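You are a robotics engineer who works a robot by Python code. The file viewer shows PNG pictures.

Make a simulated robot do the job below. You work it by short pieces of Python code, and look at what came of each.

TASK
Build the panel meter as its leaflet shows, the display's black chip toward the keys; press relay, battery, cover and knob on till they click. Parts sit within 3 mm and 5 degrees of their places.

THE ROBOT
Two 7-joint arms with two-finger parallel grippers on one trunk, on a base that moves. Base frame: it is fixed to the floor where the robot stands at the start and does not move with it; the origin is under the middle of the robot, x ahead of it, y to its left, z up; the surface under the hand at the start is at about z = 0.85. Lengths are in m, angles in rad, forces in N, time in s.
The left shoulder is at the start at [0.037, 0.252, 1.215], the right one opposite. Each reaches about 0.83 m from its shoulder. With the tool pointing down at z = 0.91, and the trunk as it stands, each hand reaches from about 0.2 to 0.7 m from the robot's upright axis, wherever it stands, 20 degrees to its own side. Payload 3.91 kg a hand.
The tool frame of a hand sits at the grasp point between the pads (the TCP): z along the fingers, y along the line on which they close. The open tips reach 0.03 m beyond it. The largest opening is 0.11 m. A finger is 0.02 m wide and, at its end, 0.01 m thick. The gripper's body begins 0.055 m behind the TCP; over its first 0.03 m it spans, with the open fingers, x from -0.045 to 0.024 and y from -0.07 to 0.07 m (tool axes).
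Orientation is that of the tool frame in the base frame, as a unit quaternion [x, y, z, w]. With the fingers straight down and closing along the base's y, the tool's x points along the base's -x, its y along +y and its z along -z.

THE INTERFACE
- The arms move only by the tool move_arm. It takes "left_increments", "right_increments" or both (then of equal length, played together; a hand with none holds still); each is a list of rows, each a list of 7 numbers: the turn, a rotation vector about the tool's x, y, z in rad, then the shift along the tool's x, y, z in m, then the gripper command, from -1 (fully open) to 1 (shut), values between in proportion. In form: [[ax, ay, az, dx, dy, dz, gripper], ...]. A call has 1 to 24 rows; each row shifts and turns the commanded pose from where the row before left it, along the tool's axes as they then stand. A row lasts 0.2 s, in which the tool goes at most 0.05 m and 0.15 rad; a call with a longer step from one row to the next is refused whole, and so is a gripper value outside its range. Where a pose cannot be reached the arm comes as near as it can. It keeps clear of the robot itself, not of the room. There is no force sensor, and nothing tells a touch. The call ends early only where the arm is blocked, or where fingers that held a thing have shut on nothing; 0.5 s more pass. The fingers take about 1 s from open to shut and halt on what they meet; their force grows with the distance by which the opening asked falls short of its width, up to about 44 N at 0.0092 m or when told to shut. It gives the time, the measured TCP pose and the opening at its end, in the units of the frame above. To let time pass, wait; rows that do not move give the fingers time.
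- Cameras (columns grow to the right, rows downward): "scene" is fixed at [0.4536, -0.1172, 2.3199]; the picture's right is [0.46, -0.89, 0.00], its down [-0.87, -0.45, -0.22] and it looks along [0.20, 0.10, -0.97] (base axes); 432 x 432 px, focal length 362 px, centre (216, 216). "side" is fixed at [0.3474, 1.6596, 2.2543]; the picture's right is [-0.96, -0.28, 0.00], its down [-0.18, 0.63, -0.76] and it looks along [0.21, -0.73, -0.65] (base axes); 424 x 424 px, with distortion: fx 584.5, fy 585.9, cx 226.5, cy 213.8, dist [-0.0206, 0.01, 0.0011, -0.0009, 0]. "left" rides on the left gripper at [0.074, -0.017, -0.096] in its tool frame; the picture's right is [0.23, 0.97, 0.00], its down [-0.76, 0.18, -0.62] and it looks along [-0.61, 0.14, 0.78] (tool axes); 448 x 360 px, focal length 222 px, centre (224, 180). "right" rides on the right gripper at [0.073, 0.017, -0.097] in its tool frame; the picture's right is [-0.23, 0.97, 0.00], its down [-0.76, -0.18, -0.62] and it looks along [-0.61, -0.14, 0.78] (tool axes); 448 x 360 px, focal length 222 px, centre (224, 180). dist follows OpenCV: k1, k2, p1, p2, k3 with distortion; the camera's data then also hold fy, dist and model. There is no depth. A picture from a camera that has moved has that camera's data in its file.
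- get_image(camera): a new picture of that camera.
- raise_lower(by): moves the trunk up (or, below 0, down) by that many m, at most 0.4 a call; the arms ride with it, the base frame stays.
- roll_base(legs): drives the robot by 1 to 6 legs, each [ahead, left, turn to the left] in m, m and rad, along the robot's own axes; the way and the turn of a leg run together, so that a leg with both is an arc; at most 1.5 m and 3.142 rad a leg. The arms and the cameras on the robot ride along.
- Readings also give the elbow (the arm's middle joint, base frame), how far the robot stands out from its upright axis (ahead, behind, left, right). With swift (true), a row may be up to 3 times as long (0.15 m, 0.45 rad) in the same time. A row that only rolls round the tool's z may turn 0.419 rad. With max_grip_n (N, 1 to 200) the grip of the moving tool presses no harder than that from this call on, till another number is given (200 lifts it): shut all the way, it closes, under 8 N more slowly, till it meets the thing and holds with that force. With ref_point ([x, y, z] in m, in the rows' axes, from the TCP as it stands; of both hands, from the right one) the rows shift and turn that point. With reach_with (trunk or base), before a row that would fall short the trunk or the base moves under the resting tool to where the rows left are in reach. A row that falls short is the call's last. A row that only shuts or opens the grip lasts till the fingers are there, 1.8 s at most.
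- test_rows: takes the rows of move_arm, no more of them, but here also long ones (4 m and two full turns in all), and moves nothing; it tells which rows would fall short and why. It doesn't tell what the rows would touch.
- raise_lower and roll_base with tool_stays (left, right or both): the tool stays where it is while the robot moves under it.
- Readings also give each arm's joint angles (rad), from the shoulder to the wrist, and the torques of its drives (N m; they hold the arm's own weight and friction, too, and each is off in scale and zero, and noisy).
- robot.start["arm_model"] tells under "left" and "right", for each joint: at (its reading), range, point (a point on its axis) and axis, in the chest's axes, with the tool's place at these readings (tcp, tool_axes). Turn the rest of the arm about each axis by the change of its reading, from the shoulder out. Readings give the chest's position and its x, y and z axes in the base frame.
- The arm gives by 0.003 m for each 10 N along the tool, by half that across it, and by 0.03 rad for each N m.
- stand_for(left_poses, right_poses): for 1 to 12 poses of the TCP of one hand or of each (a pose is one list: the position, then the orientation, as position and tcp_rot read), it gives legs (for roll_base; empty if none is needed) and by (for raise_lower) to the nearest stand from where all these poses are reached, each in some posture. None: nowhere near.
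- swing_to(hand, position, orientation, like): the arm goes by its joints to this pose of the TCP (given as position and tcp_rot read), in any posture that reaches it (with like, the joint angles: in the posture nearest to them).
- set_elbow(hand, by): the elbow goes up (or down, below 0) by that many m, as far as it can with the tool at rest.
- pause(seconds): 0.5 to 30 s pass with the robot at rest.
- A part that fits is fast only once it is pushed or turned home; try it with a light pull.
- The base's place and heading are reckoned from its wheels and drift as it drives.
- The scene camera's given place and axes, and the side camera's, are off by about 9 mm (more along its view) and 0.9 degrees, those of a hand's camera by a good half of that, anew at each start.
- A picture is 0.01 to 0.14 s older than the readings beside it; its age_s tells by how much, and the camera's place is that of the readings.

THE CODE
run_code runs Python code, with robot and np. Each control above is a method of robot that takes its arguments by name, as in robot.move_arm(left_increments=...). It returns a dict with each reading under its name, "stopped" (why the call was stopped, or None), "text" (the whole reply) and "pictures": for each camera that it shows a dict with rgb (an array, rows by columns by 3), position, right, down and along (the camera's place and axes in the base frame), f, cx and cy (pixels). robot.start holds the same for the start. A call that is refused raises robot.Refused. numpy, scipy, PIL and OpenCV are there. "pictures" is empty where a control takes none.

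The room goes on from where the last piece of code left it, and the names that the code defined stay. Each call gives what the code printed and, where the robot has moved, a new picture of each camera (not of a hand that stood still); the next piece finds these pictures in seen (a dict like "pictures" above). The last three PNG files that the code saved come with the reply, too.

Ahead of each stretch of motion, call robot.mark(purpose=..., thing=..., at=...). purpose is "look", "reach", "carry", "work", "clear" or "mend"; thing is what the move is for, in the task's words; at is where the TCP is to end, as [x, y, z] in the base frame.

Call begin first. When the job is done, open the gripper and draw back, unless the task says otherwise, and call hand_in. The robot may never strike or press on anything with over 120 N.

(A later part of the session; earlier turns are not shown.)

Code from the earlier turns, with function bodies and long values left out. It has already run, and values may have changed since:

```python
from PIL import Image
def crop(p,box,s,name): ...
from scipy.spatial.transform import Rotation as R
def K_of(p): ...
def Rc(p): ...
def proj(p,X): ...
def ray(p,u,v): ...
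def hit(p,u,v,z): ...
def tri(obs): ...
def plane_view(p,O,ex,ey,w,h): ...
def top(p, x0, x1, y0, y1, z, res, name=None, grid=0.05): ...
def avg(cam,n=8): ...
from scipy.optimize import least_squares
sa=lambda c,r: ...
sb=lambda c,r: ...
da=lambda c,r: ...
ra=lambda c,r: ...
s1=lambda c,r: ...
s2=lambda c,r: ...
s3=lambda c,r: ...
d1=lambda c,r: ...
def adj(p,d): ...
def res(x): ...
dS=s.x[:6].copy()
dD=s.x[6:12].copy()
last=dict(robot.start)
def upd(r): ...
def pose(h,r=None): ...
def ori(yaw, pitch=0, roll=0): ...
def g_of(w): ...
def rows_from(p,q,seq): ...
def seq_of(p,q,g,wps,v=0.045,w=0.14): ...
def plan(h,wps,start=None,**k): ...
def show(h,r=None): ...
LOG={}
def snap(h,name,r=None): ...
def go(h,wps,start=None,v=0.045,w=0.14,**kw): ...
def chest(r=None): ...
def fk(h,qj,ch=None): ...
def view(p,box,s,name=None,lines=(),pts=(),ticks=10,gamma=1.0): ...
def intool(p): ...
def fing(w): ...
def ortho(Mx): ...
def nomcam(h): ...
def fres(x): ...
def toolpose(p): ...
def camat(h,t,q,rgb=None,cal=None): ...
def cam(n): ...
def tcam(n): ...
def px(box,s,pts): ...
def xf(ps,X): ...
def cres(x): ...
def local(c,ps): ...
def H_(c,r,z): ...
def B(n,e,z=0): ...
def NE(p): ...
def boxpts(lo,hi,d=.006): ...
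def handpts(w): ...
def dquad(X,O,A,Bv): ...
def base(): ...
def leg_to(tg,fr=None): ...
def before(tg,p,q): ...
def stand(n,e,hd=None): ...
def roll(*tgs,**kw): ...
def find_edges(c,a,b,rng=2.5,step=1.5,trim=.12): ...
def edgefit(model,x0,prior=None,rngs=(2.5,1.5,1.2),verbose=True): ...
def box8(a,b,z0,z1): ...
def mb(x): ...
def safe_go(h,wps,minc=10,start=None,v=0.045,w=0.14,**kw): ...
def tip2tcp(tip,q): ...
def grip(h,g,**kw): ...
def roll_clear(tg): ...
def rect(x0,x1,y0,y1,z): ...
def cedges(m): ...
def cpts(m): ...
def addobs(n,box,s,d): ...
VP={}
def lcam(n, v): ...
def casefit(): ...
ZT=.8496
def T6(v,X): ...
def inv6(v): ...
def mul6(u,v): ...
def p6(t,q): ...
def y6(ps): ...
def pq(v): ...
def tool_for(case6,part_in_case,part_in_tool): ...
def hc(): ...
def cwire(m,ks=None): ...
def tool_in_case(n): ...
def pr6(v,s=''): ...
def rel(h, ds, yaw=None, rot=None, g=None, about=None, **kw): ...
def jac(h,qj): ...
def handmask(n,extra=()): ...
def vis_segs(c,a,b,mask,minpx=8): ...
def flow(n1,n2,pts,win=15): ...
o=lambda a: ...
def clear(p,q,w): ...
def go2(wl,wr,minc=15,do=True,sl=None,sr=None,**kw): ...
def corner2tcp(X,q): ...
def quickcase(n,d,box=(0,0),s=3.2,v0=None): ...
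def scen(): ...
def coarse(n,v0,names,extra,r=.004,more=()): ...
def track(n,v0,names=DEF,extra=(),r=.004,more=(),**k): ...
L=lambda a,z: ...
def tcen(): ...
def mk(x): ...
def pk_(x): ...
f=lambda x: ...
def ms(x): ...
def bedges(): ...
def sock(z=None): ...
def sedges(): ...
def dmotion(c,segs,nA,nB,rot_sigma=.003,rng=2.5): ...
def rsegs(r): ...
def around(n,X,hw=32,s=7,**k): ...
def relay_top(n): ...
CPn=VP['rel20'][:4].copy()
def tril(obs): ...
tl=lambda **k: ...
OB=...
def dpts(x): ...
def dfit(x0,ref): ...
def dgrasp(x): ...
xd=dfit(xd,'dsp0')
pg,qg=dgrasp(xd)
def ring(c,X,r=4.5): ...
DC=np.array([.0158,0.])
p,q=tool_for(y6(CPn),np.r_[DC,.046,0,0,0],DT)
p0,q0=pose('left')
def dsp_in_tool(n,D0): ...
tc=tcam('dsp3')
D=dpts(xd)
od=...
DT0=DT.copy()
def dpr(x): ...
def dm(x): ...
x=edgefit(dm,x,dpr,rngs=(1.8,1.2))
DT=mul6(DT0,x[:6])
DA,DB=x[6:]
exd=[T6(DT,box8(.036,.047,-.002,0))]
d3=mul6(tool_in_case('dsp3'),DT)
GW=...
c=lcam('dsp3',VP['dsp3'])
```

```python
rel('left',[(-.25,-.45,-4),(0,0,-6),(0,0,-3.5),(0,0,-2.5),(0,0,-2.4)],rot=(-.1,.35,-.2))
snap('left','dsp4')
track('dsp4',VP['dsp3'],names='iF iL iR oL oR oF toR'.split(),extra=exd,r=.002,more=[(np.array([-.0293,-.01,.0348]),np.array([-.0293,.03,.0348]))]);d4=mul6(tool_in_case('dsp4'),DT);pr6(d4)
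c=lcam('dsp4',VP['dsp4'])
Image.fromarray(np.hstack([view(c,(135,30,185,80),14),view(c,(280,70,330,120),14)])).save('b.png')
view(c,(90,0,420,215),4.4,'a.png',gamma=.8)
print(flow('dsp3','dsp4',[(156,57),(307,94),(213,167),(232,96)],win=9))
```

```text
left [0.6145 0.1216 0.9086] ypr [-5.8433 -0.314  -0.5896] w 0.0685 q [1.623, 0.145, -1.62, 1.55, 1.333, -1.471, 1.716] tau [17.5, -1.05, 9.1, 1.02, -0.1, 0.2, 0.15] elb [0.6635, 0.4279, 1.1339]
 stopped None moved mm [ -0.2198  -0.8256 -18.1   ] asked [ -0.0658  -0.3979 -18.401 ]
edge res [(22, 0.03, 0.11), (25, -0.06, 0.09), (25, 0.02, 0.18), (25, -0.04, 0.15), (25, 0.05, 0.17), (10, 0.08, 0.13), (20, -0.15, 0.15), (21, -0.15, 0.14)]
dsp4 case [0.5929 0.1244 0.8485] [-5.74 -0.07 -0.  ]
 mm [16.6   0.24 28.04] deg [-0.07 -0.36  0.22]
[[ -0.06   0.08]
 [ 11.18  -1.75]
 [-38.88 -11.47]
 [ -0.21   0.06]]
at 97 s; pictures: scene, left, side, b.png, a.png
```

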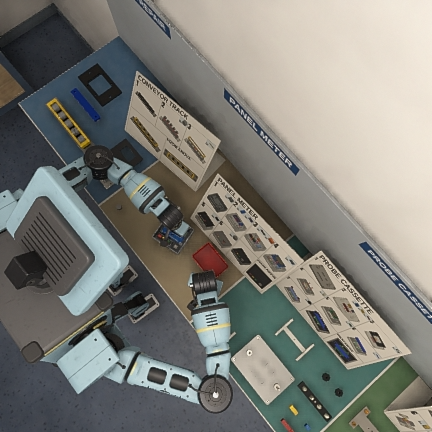

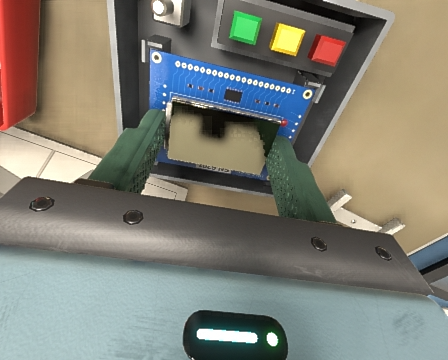

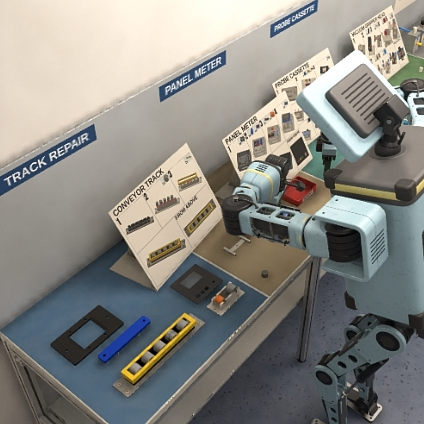

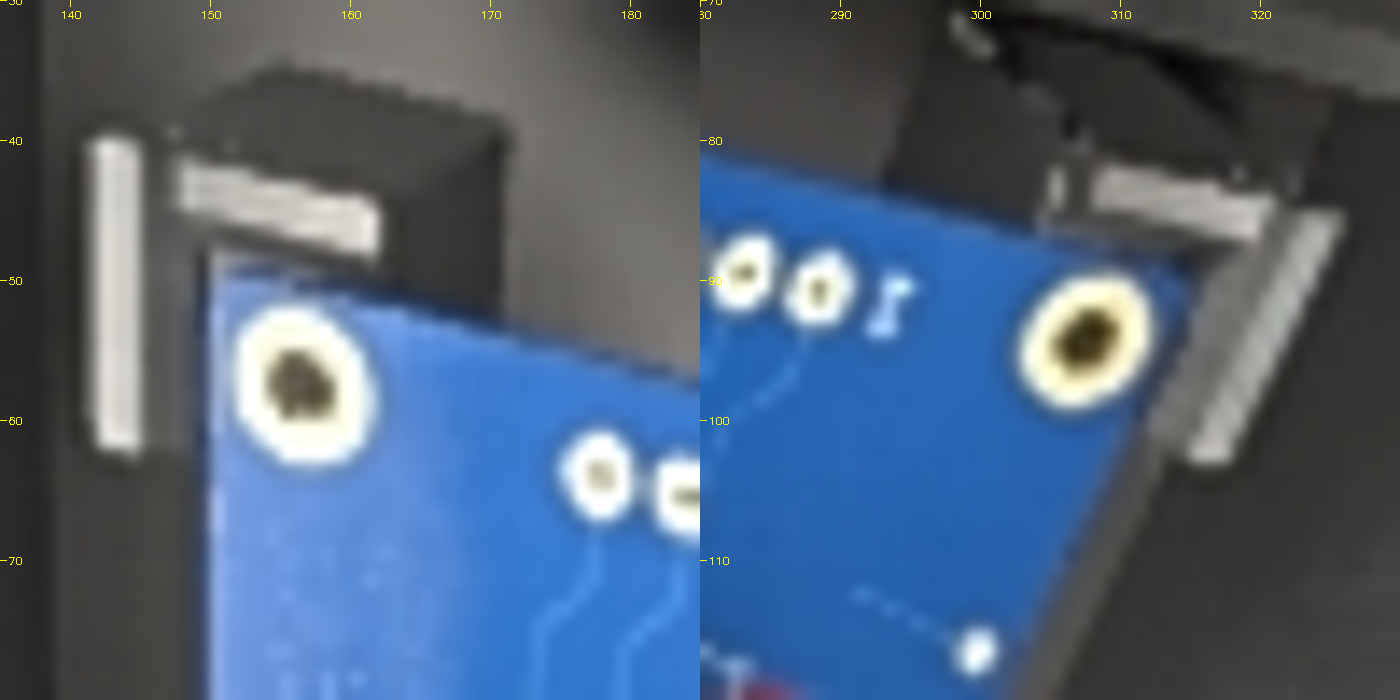

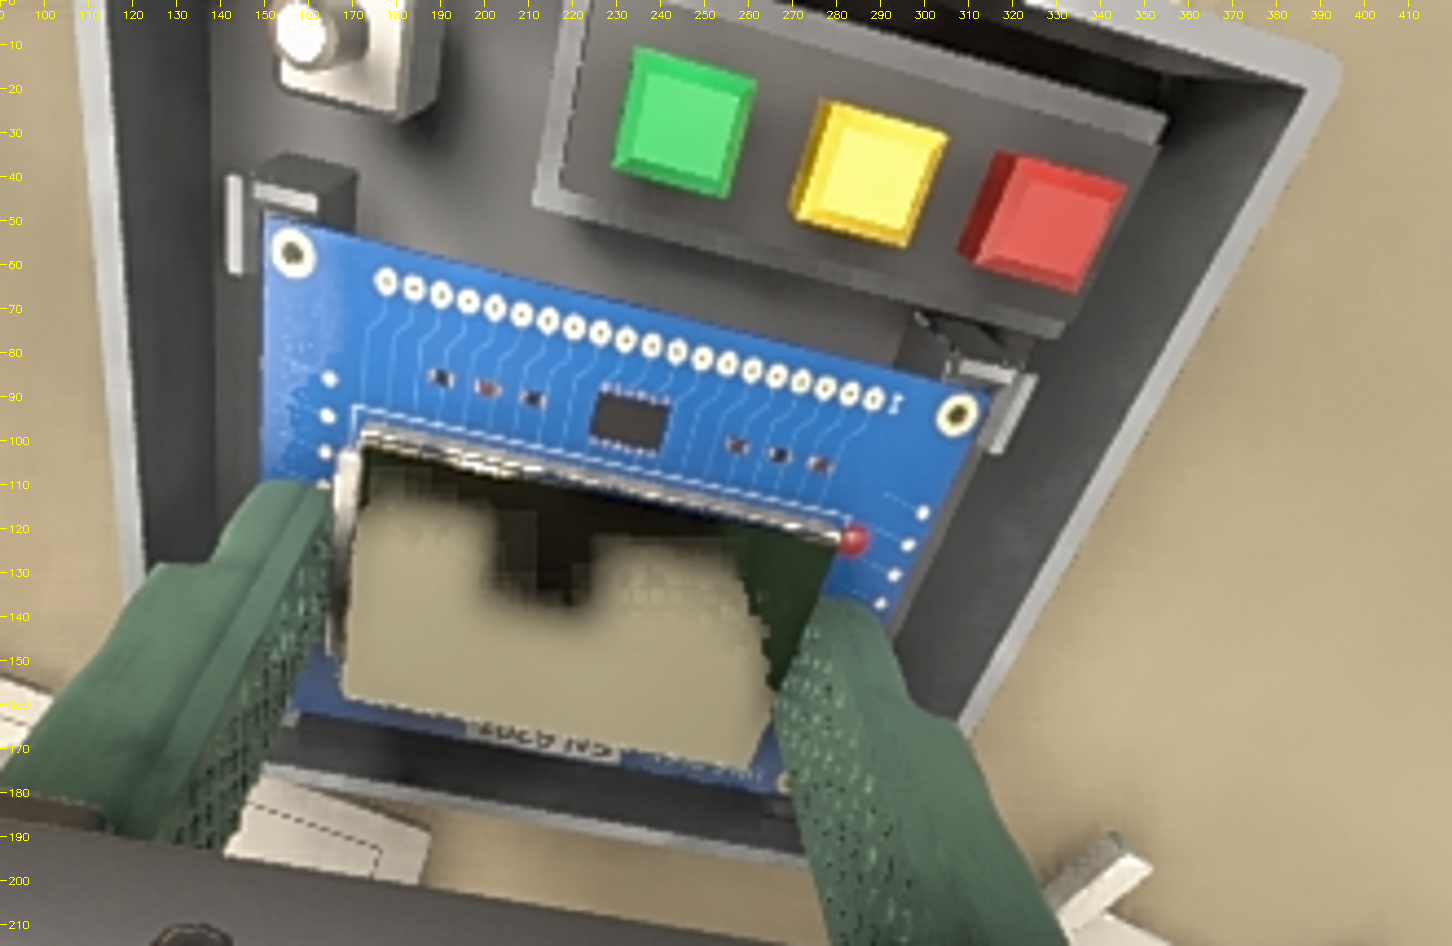

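```python
p,q=pose('left');Q=R.from_euler('z',CPn[3]);p2=p+Q.apply([-.0004,-.0001,-.0003])
robot.mark(purpose='clear',thing='display',at=(p+[0,0,.06]).tolist())
go('left',[(p2,q,1,1),(p2,q,g_of(.076),1),(p2+[0,0,.015],q,None,.01),(p2+Q.apply([-.02,.0,.062]),q)])
snap('left','dsp5');track('dsp5',VP['dsp4'],names='iF iL iR iB oL oR oF toR'.split(),r=.003);CPn=VP['dsp5'][:4].copy()
c=lcam('dsp5',VP['dsp5']);X=np.array([D[k] for k in('FR','FL','BL','BR')])+[.016,0,.0276]
view(c,(120,0,340,170),6.4,'a.png',[rect(.016-DA,.016+DA,-DB,DB,.0276)],X,gamma=.8)
view(cam('rel5'),(210,20,375,150),8,'b.png',gamma=.7)
Image.fromarray(np.hstack([view(cam('dsp0'),(320,90,448,210),7,gamma=.6),view(cam('rel12'),(378,170,448,290),7,gamma=.6)])).save('c.png')
```

```text
left [0.5942 0.1238 0.9695] ypr [-5.8431 -0.3082 -0.704 ] w 0.076 q [1.716, 0.148, -1.559, 1.665, 1.419, -1.564, 1.808] tau [16.45, -0.72, 9.8, 0.39, -0.06, 0.14, 0.09] elb [0.6698, 0.425, 1.1611]
 err mm [ 0.0108  0.2914 -0.8   ] deg [-0.1144  0.0058  0.0003] t 98.9
edge res [(25, 0.1, 0.07), (25, 0.01, 0.08), (25, 0.17, 0.17), (25, -0.03, 0.13), (25, 0.01, 0.08), (25, -0.13, 0.04), (25, -0.12, 0.1), (16, -0.03, 0.16)]
dsp5 case [0.5924 0.1239 0.8498] [-5.53  0.01  0.03]
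at 99 s; pictures: scene, left, side, a.png, b.png, c.png
```

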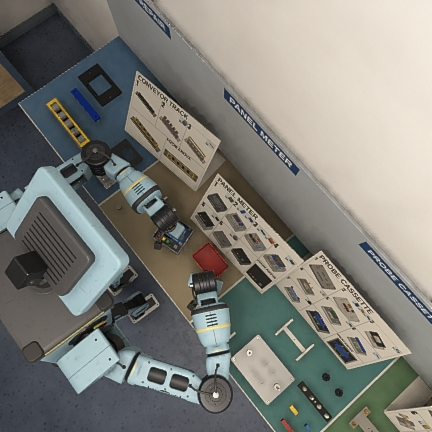

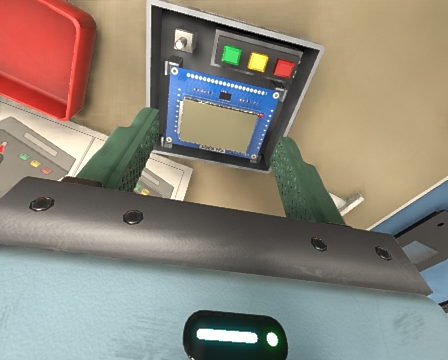

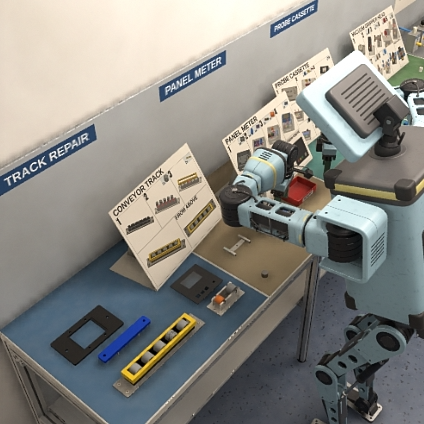

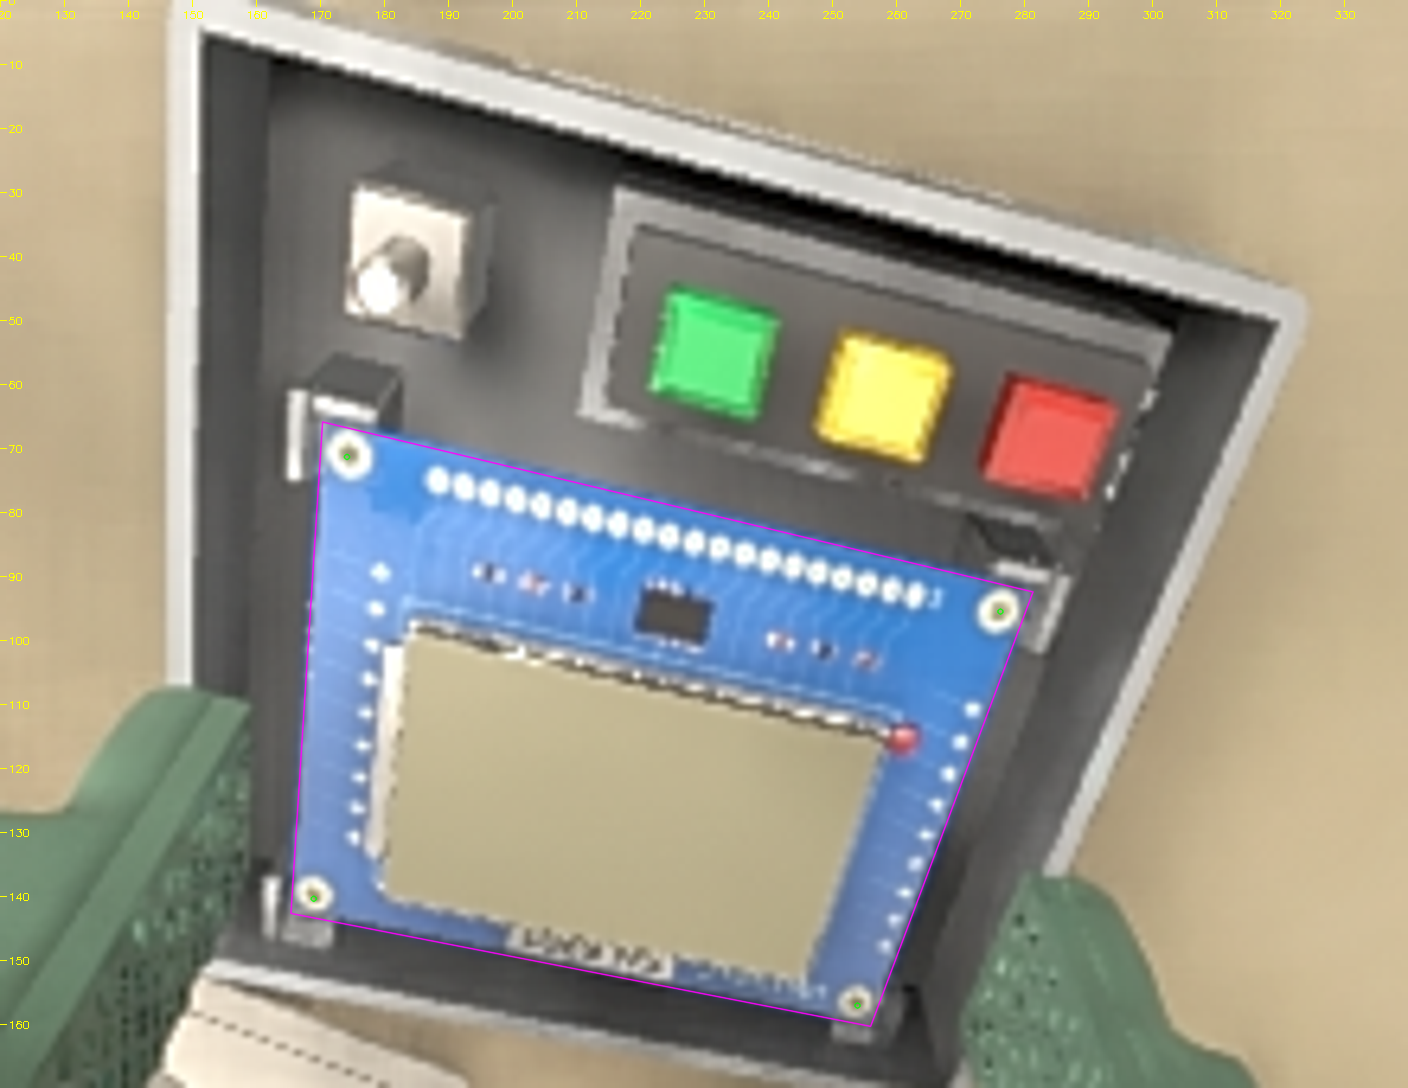

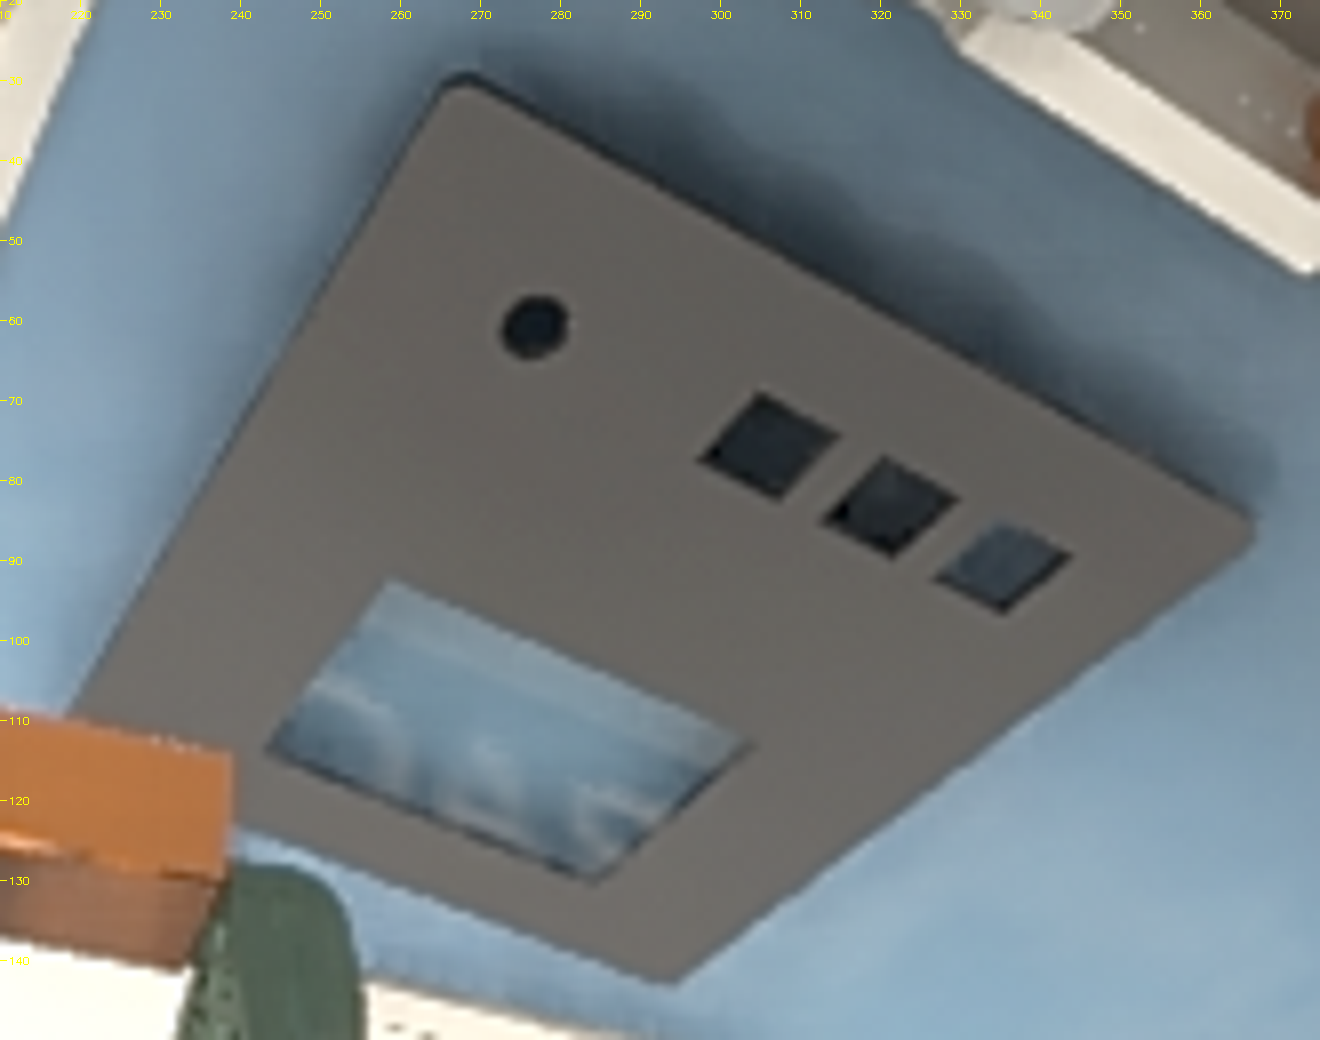

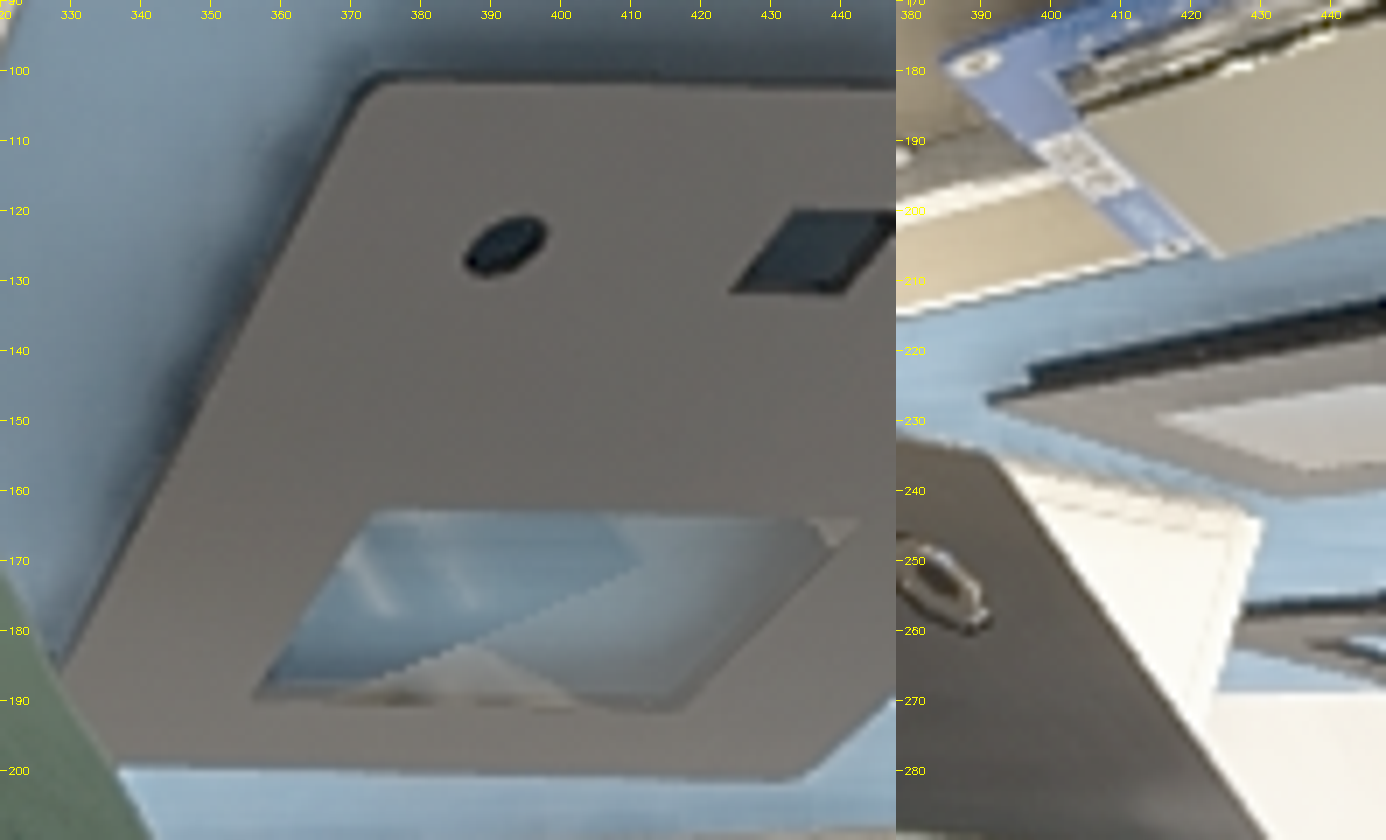

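```python
S=adj(avg('scene'),dS);D=adj(avg('side'),dD)
view(S,(0,0,432,432),2.4,'a.png',ticks=50)
view(D,(0,0,424,424),2.4,'b.png',ticks=50)
view(cam('leaf'),(0,0,448,360),2.6,'c.png',ticks=50)
```

```text
at 99 s; pictures: a.png, b.png, c.png
```

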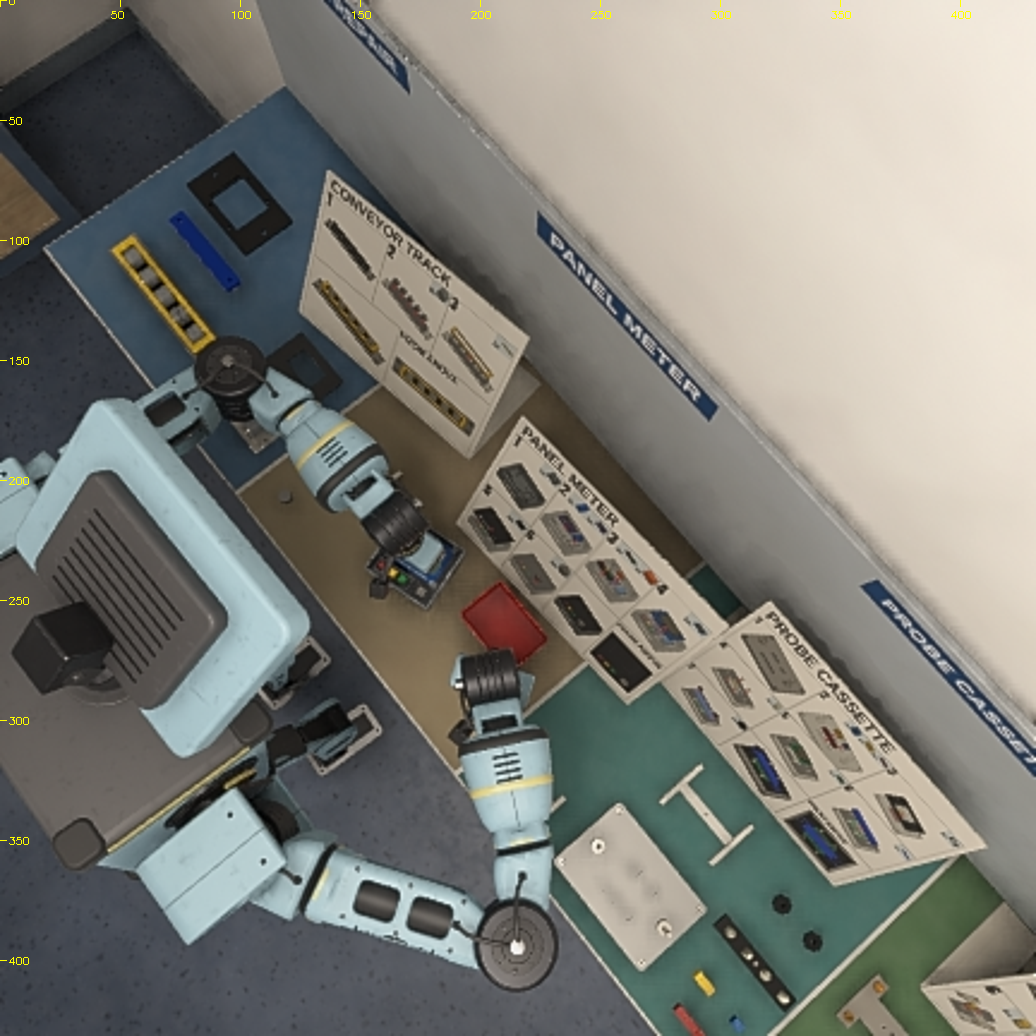

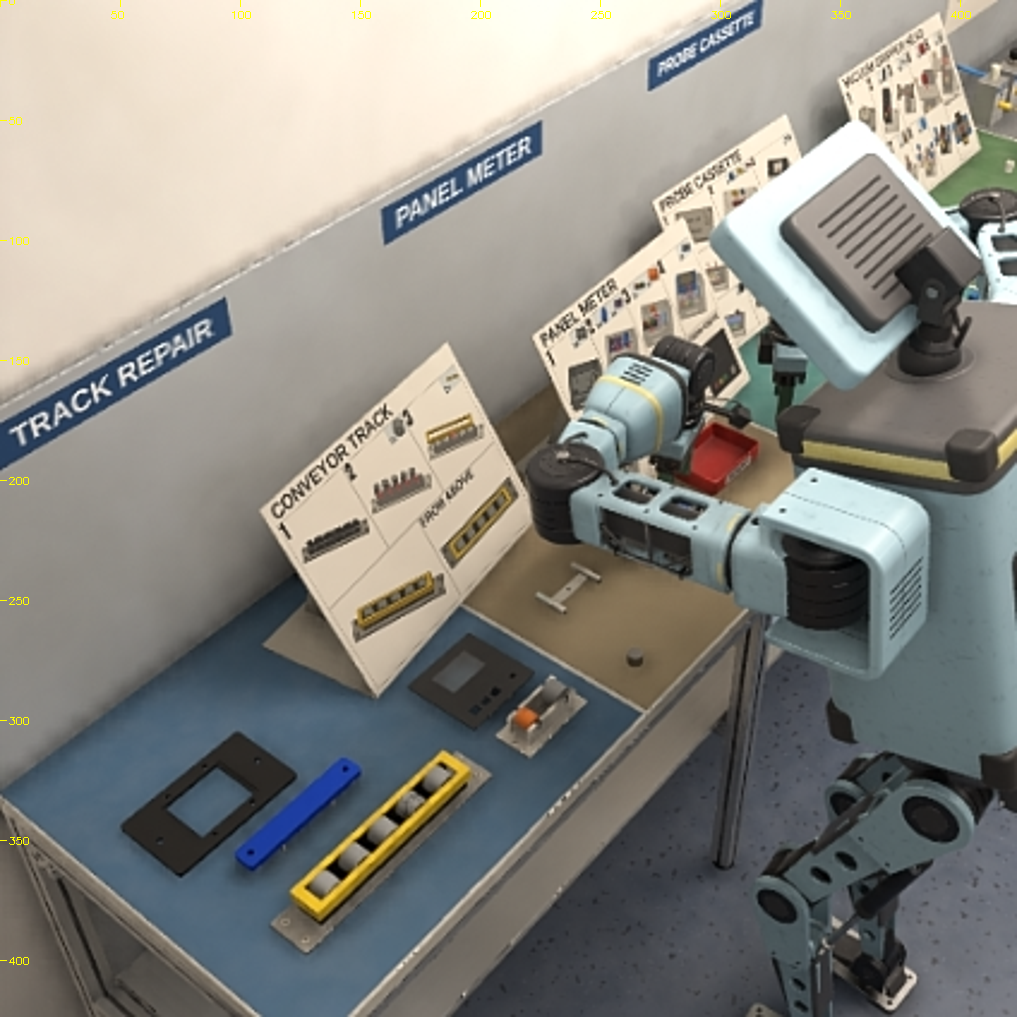

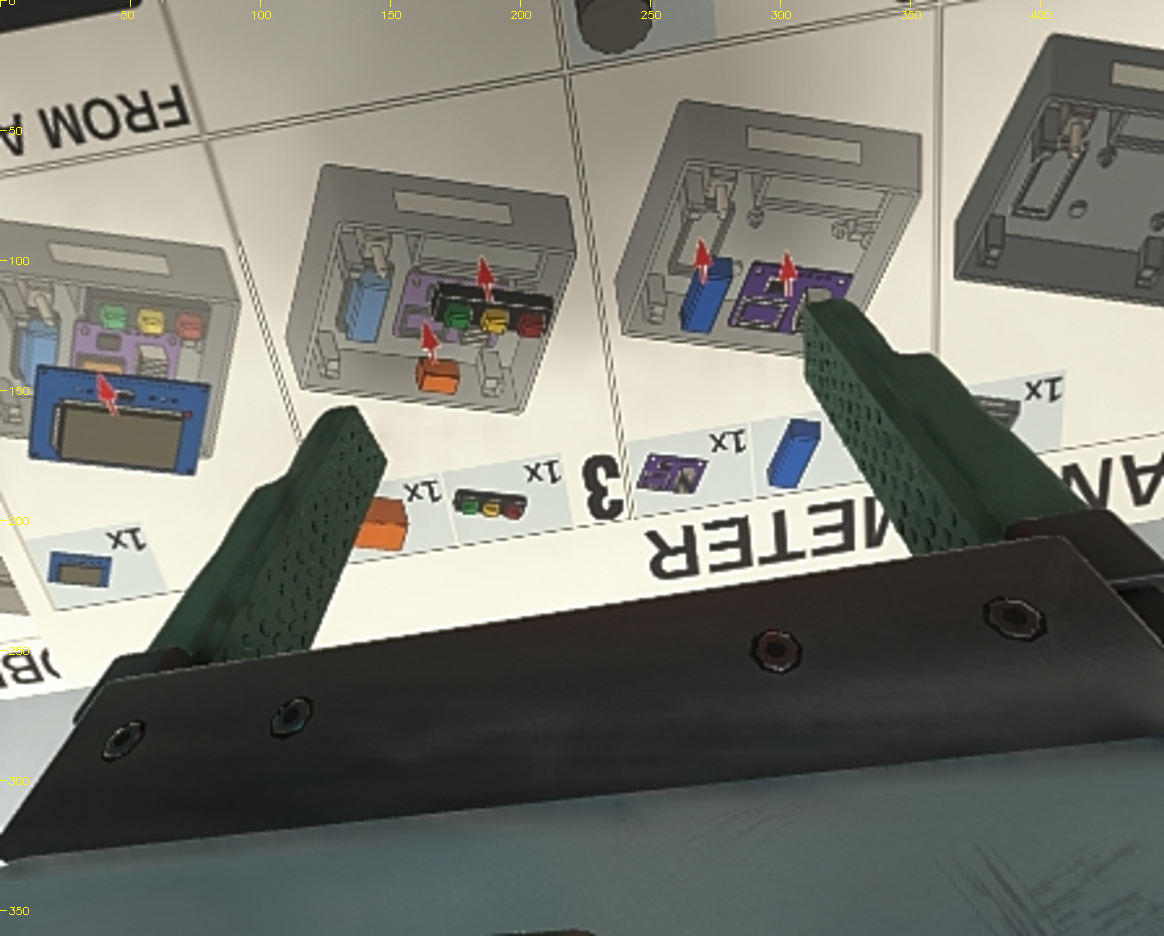

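```python
ims=[]
for n in ['rel5','dsp0','dsp1','rel12','cov0','brd3']:
    c=cam(n);print(n,c['position'],LOG[n]['base'],proj(c,[[.8,.485,.857]]))
    ims.append(view(c,(0,0,448,270),1.6,None,gamma=.6,ticks=50))
Image.fromarray(np.vstack([np.hstack(ims[i:i+2]) for i in (0,2,4)])).save('a.png')
view(cam('rel5'),(210,20,360,150),8,'b.png',gamma=.55)
view(D,(160,250,260,330),11,'c.png',gamma=.7)
```

```text
rel5 [0.5952 0.4216 1.0613] [ 0.2296  0.317  -0.398 ] [[286.0214 110.3263]]
dsp0 [0.5924 0.3721 1.0175] [ 0.2295  0.317  -0.398 ] [[415.6712 169.9123]]
dsp1 [0.5973 0.3722 0.9762] [ 0.2295  0.3169 -0.398 ] [[447.9194 200.1967]]
rel12 [0.5059 0.1254 0.9611] [ 0.2295  0.3169 -0.398 ] [[457.065  231.5697]]
cov0 [0.6957 0.382  1.0671] [ 0.2874  0.4792 -0.397 ] [[380.6032  71.8047]]
brd3 [0.6822 0.4513 1.0944] [ 0.479   0.7626 -0.4   ] [[289.5475 116.0155]]
at 99 s; pictures: a.png, b.png, c.png
```

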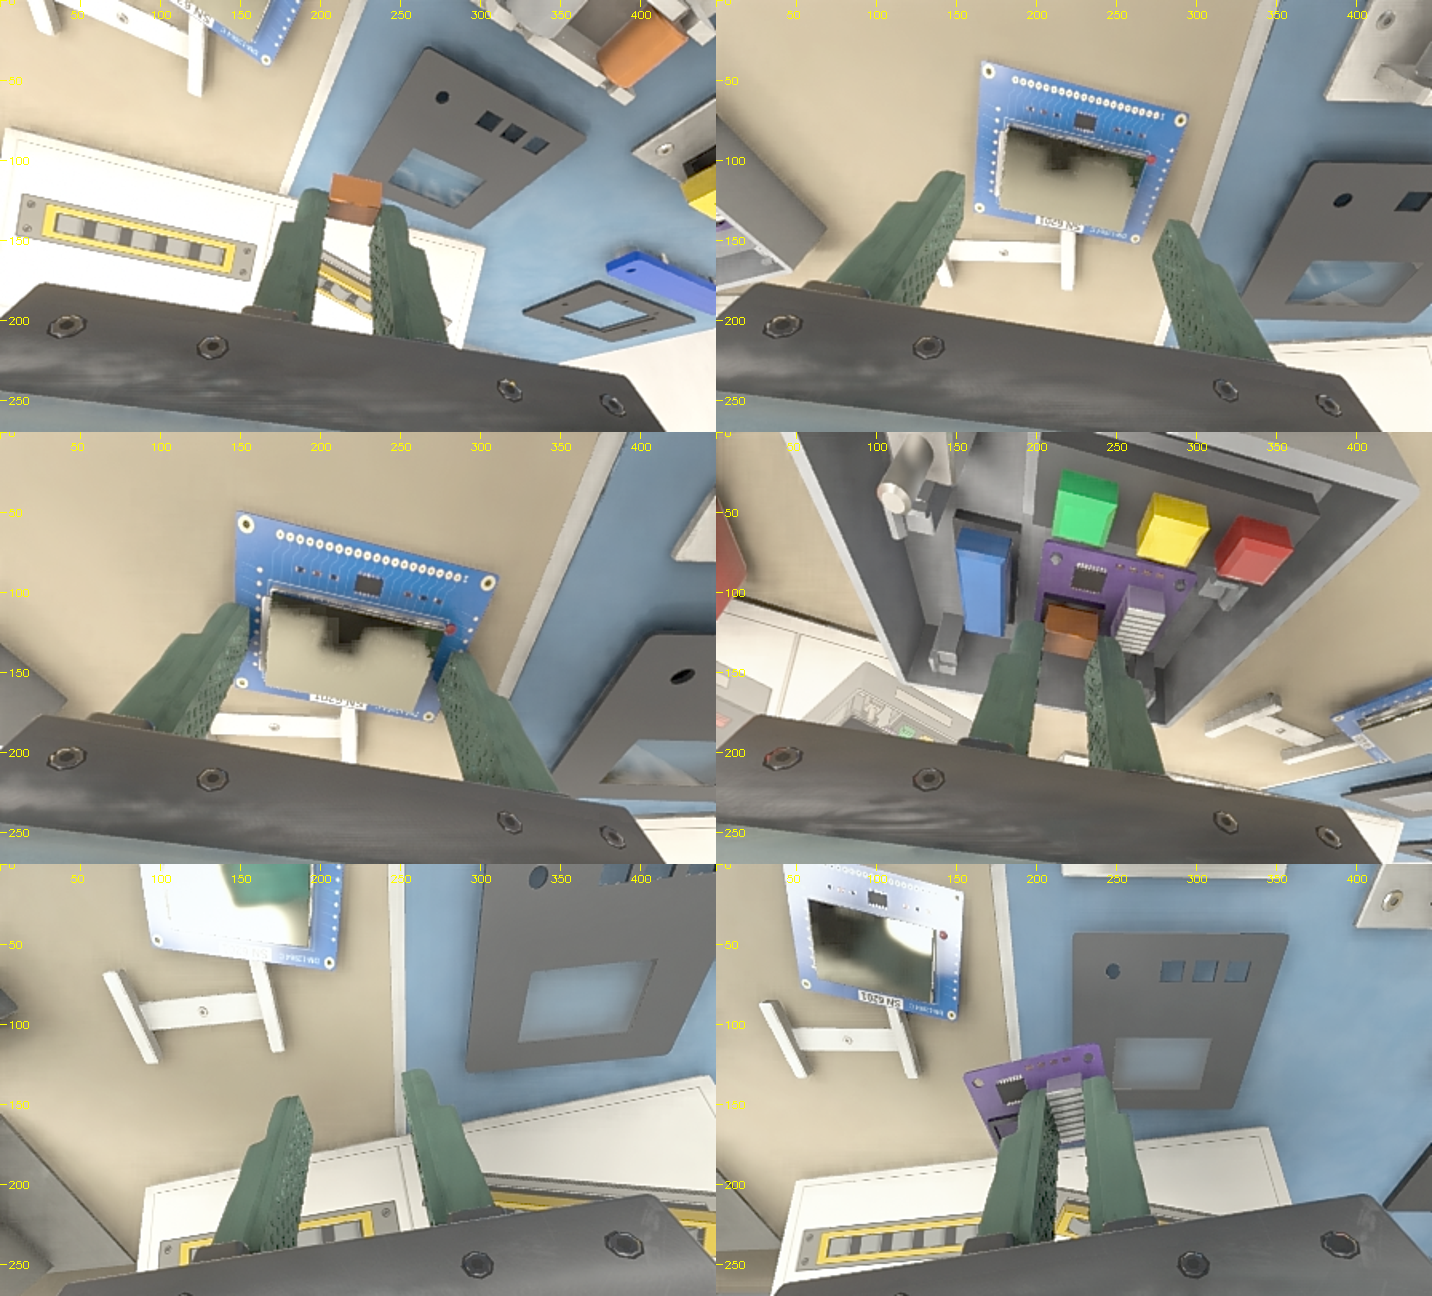

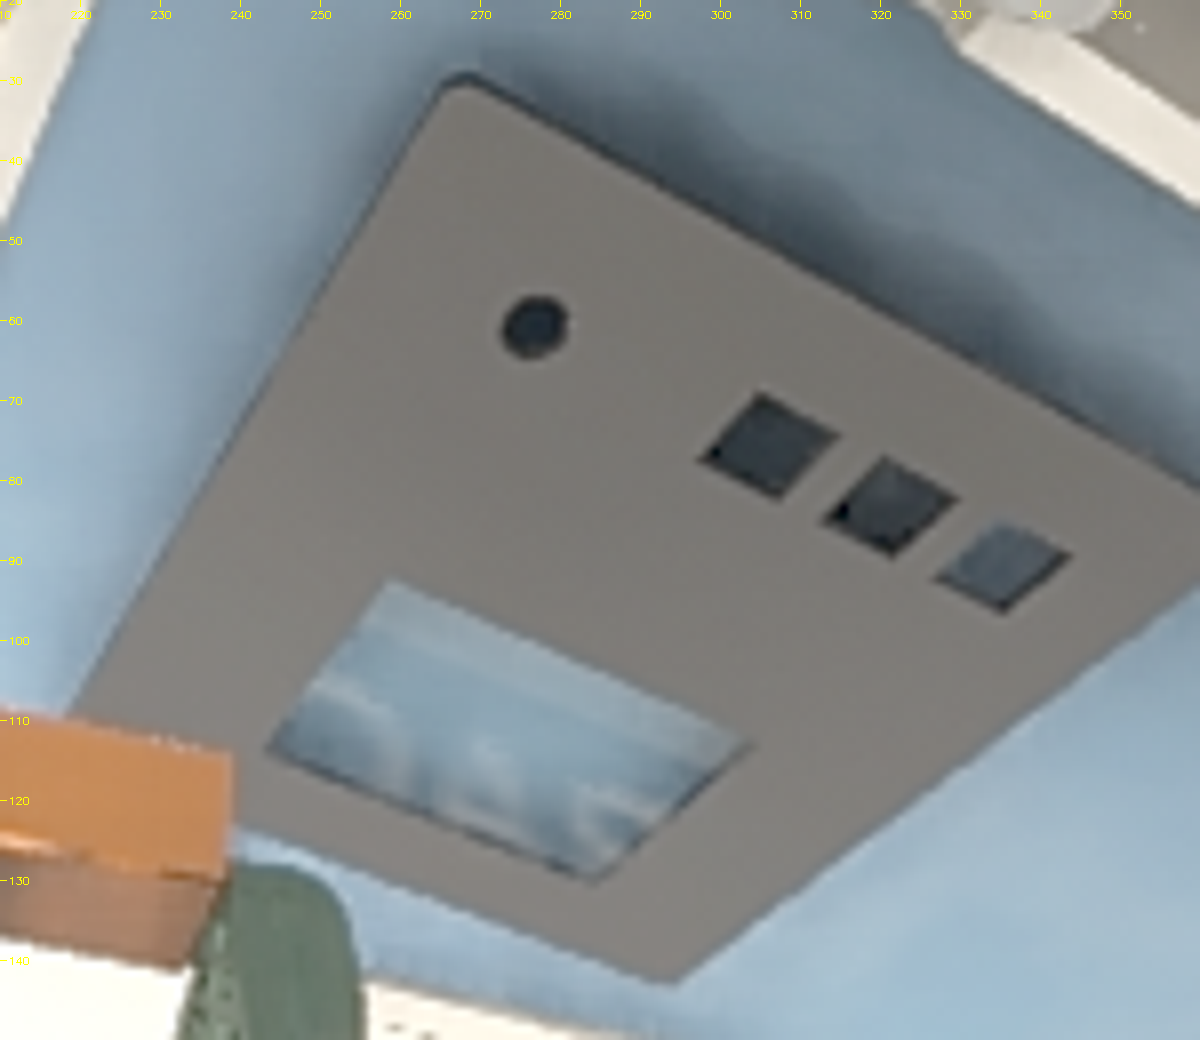

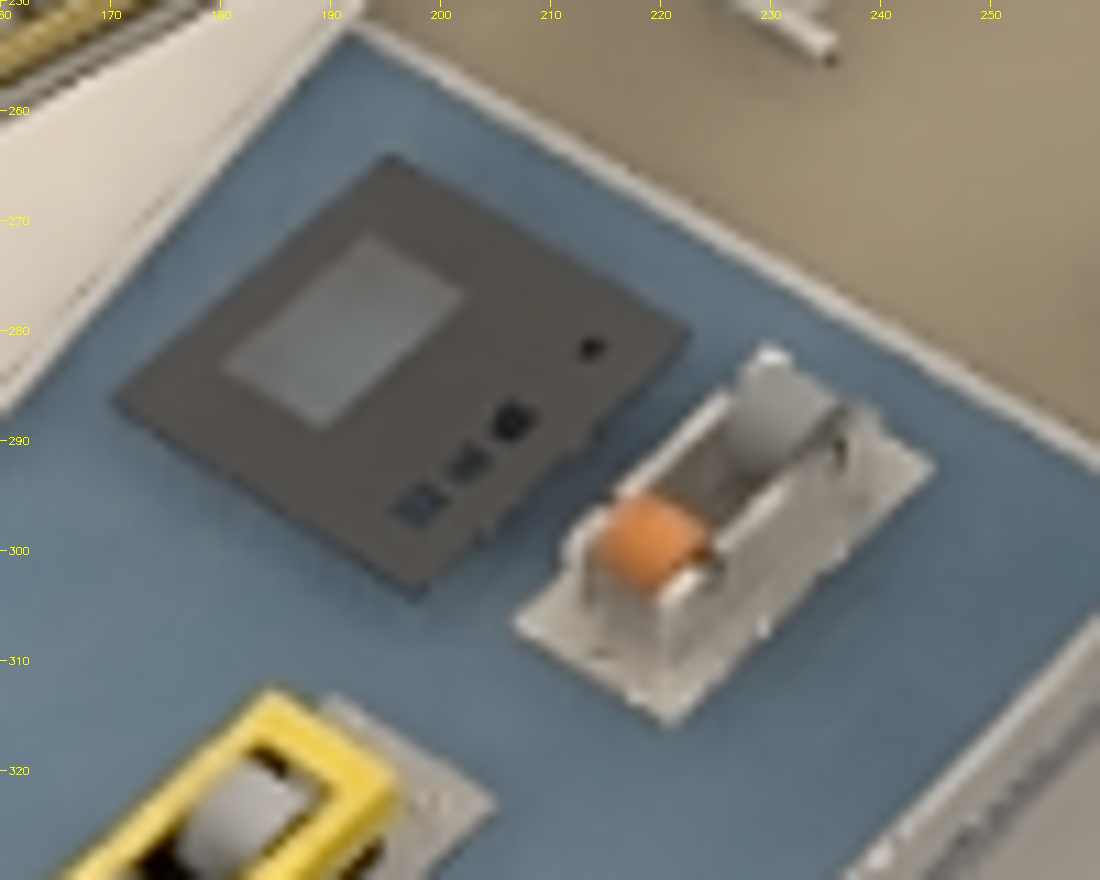

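```python
for n in LOG:
    c=cam(n);X=np.array([.79,.487,.857]);d=X-c['position']
    if d@c['along']>0:
        uv=proj(c,[X])[0]
        if -40<uv[0]<490 and -40<uv[1]<260: print(n,LOG[n]['hand'],uv.round(),c['position'].round(3),LOG[n]['base'])
P5=px((210,20),8,[(535,327),(389,577),(756,744),(596,885),(263,751),(760,390),(695,461)])
P0=px((320,90),7,[(506,247),(372,510),(862,520),(672,713),(248,700),(793,210),(727,294)])
for a,b in zip(P5,P0): print(tri([(cam('rel5'),*a),(cam('dsp0'),*b)]))
view(cam('rel12'),(390,200,448,260),16,'a.png',gamma=.55)
view(cam('dsp1'),(320,100,448,250),7,'b.png',gamma=.55)
```

```text
case0 right [445. 172.] [0.499 0.112 1.057] [-0.0008 -0.0007  0.001 ]
l1 left [350. 209.] [0.39  0.269 1.2  ] [ 0.0145 -0.1675 -0.386 ]
l2 left [ -4. 141.] [0.669 0.911 1.2  ] [ 0.2874  0.479  -0.397 ]
cov0 right [382.  59.] [0.696 0.382 1.067] [ 0.2874  0.4792 -0.397 ]
brd3 right [290. 107.] [0.682 0.451 1.094] [ 0.479   0.7626 -0.4   ]
rel5 left [290. 104.] [0.595 0.422 1.061] [ 0.2296  0.317  -0.398 ]
rel6 left [459. 220.] [0.504 0.127 0.979] [ 0.2295  0.3169 -0.398 ]
rel7 left [467. 230.] [0.507 0.125 0.964] [ 0.2295  0.3169 -0.398 ]
rel8 left [466. 231.] [0.506 0.125 0.962] [ 0.2295  0.3169 -0.398 ]
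rel9 left [466. 231.] [0.506 0.125 0.962] [ 0.2294  0.3169 -0.398 ]
rel10 left [466. 232.] [0.506 0.125 0.963] [ 0.2295  0.3169 -0.398 ]
rel11 left [466. 232.] [0.506 0.126 0.962] [ 0.2295  0.3169 -0.398 ]
rel12 left [466. 230.] [0.506 0.125 0.961] [ 0.2295  0.3169 -0.398 ]
rel13 left [466. 232.] [0.506 0.126 0.963] [ 0.2295  0.3169 -0.398 ]
dsp0 left [420. 162.] [0.592 0.372 1.018] [ 0.2295  0.317  -0.398 ]
dsp1 left [455. 192.] [0.597 0.372 0.976] [ 0.2295  0.3169 -0.398 ]
dsp2 left [454. 192.] [0.597 0.372 0.976] [ 0.2295  0.3169 -0.398 ]
dsp5 left [434. 249.] [0.525 0.119 1.069] [ 0.2294  0.3169 -0.398 ]
(array([0.738 , 0.459 , 0.8548]), [array([ 0.1, -0.1]), array([-0.1,  0.1])])
(array([0.778 , 0.4475, 0.8548]), [array([-0.,  0.]), array([ 0. , -0.1])])
(array([0.8044, 0.5096, 0.8541]), [array([ 0.1, -0.1]), array([-0.1,  0.2])])
(array([0.8426, 0.4945, 0.8534]), [array([-0.2,  0.2]), array([ 0.2, -0.3])])
(array([0.8165, 0.4331, 0.8536]), [array([-0.1,  0.1]), array([ 0.1, -0.2])])
(array([0.7442, 0.4888, 0.8545]), [array([-0.,  0.]), array([ 0., -0.])])
(array([0.7545, 0.484 , 0.855 ]), [array([ 0.1, -0.2]), array([-0.1,  0.2])])
at 99 s; pictures: a.png, b.png
```

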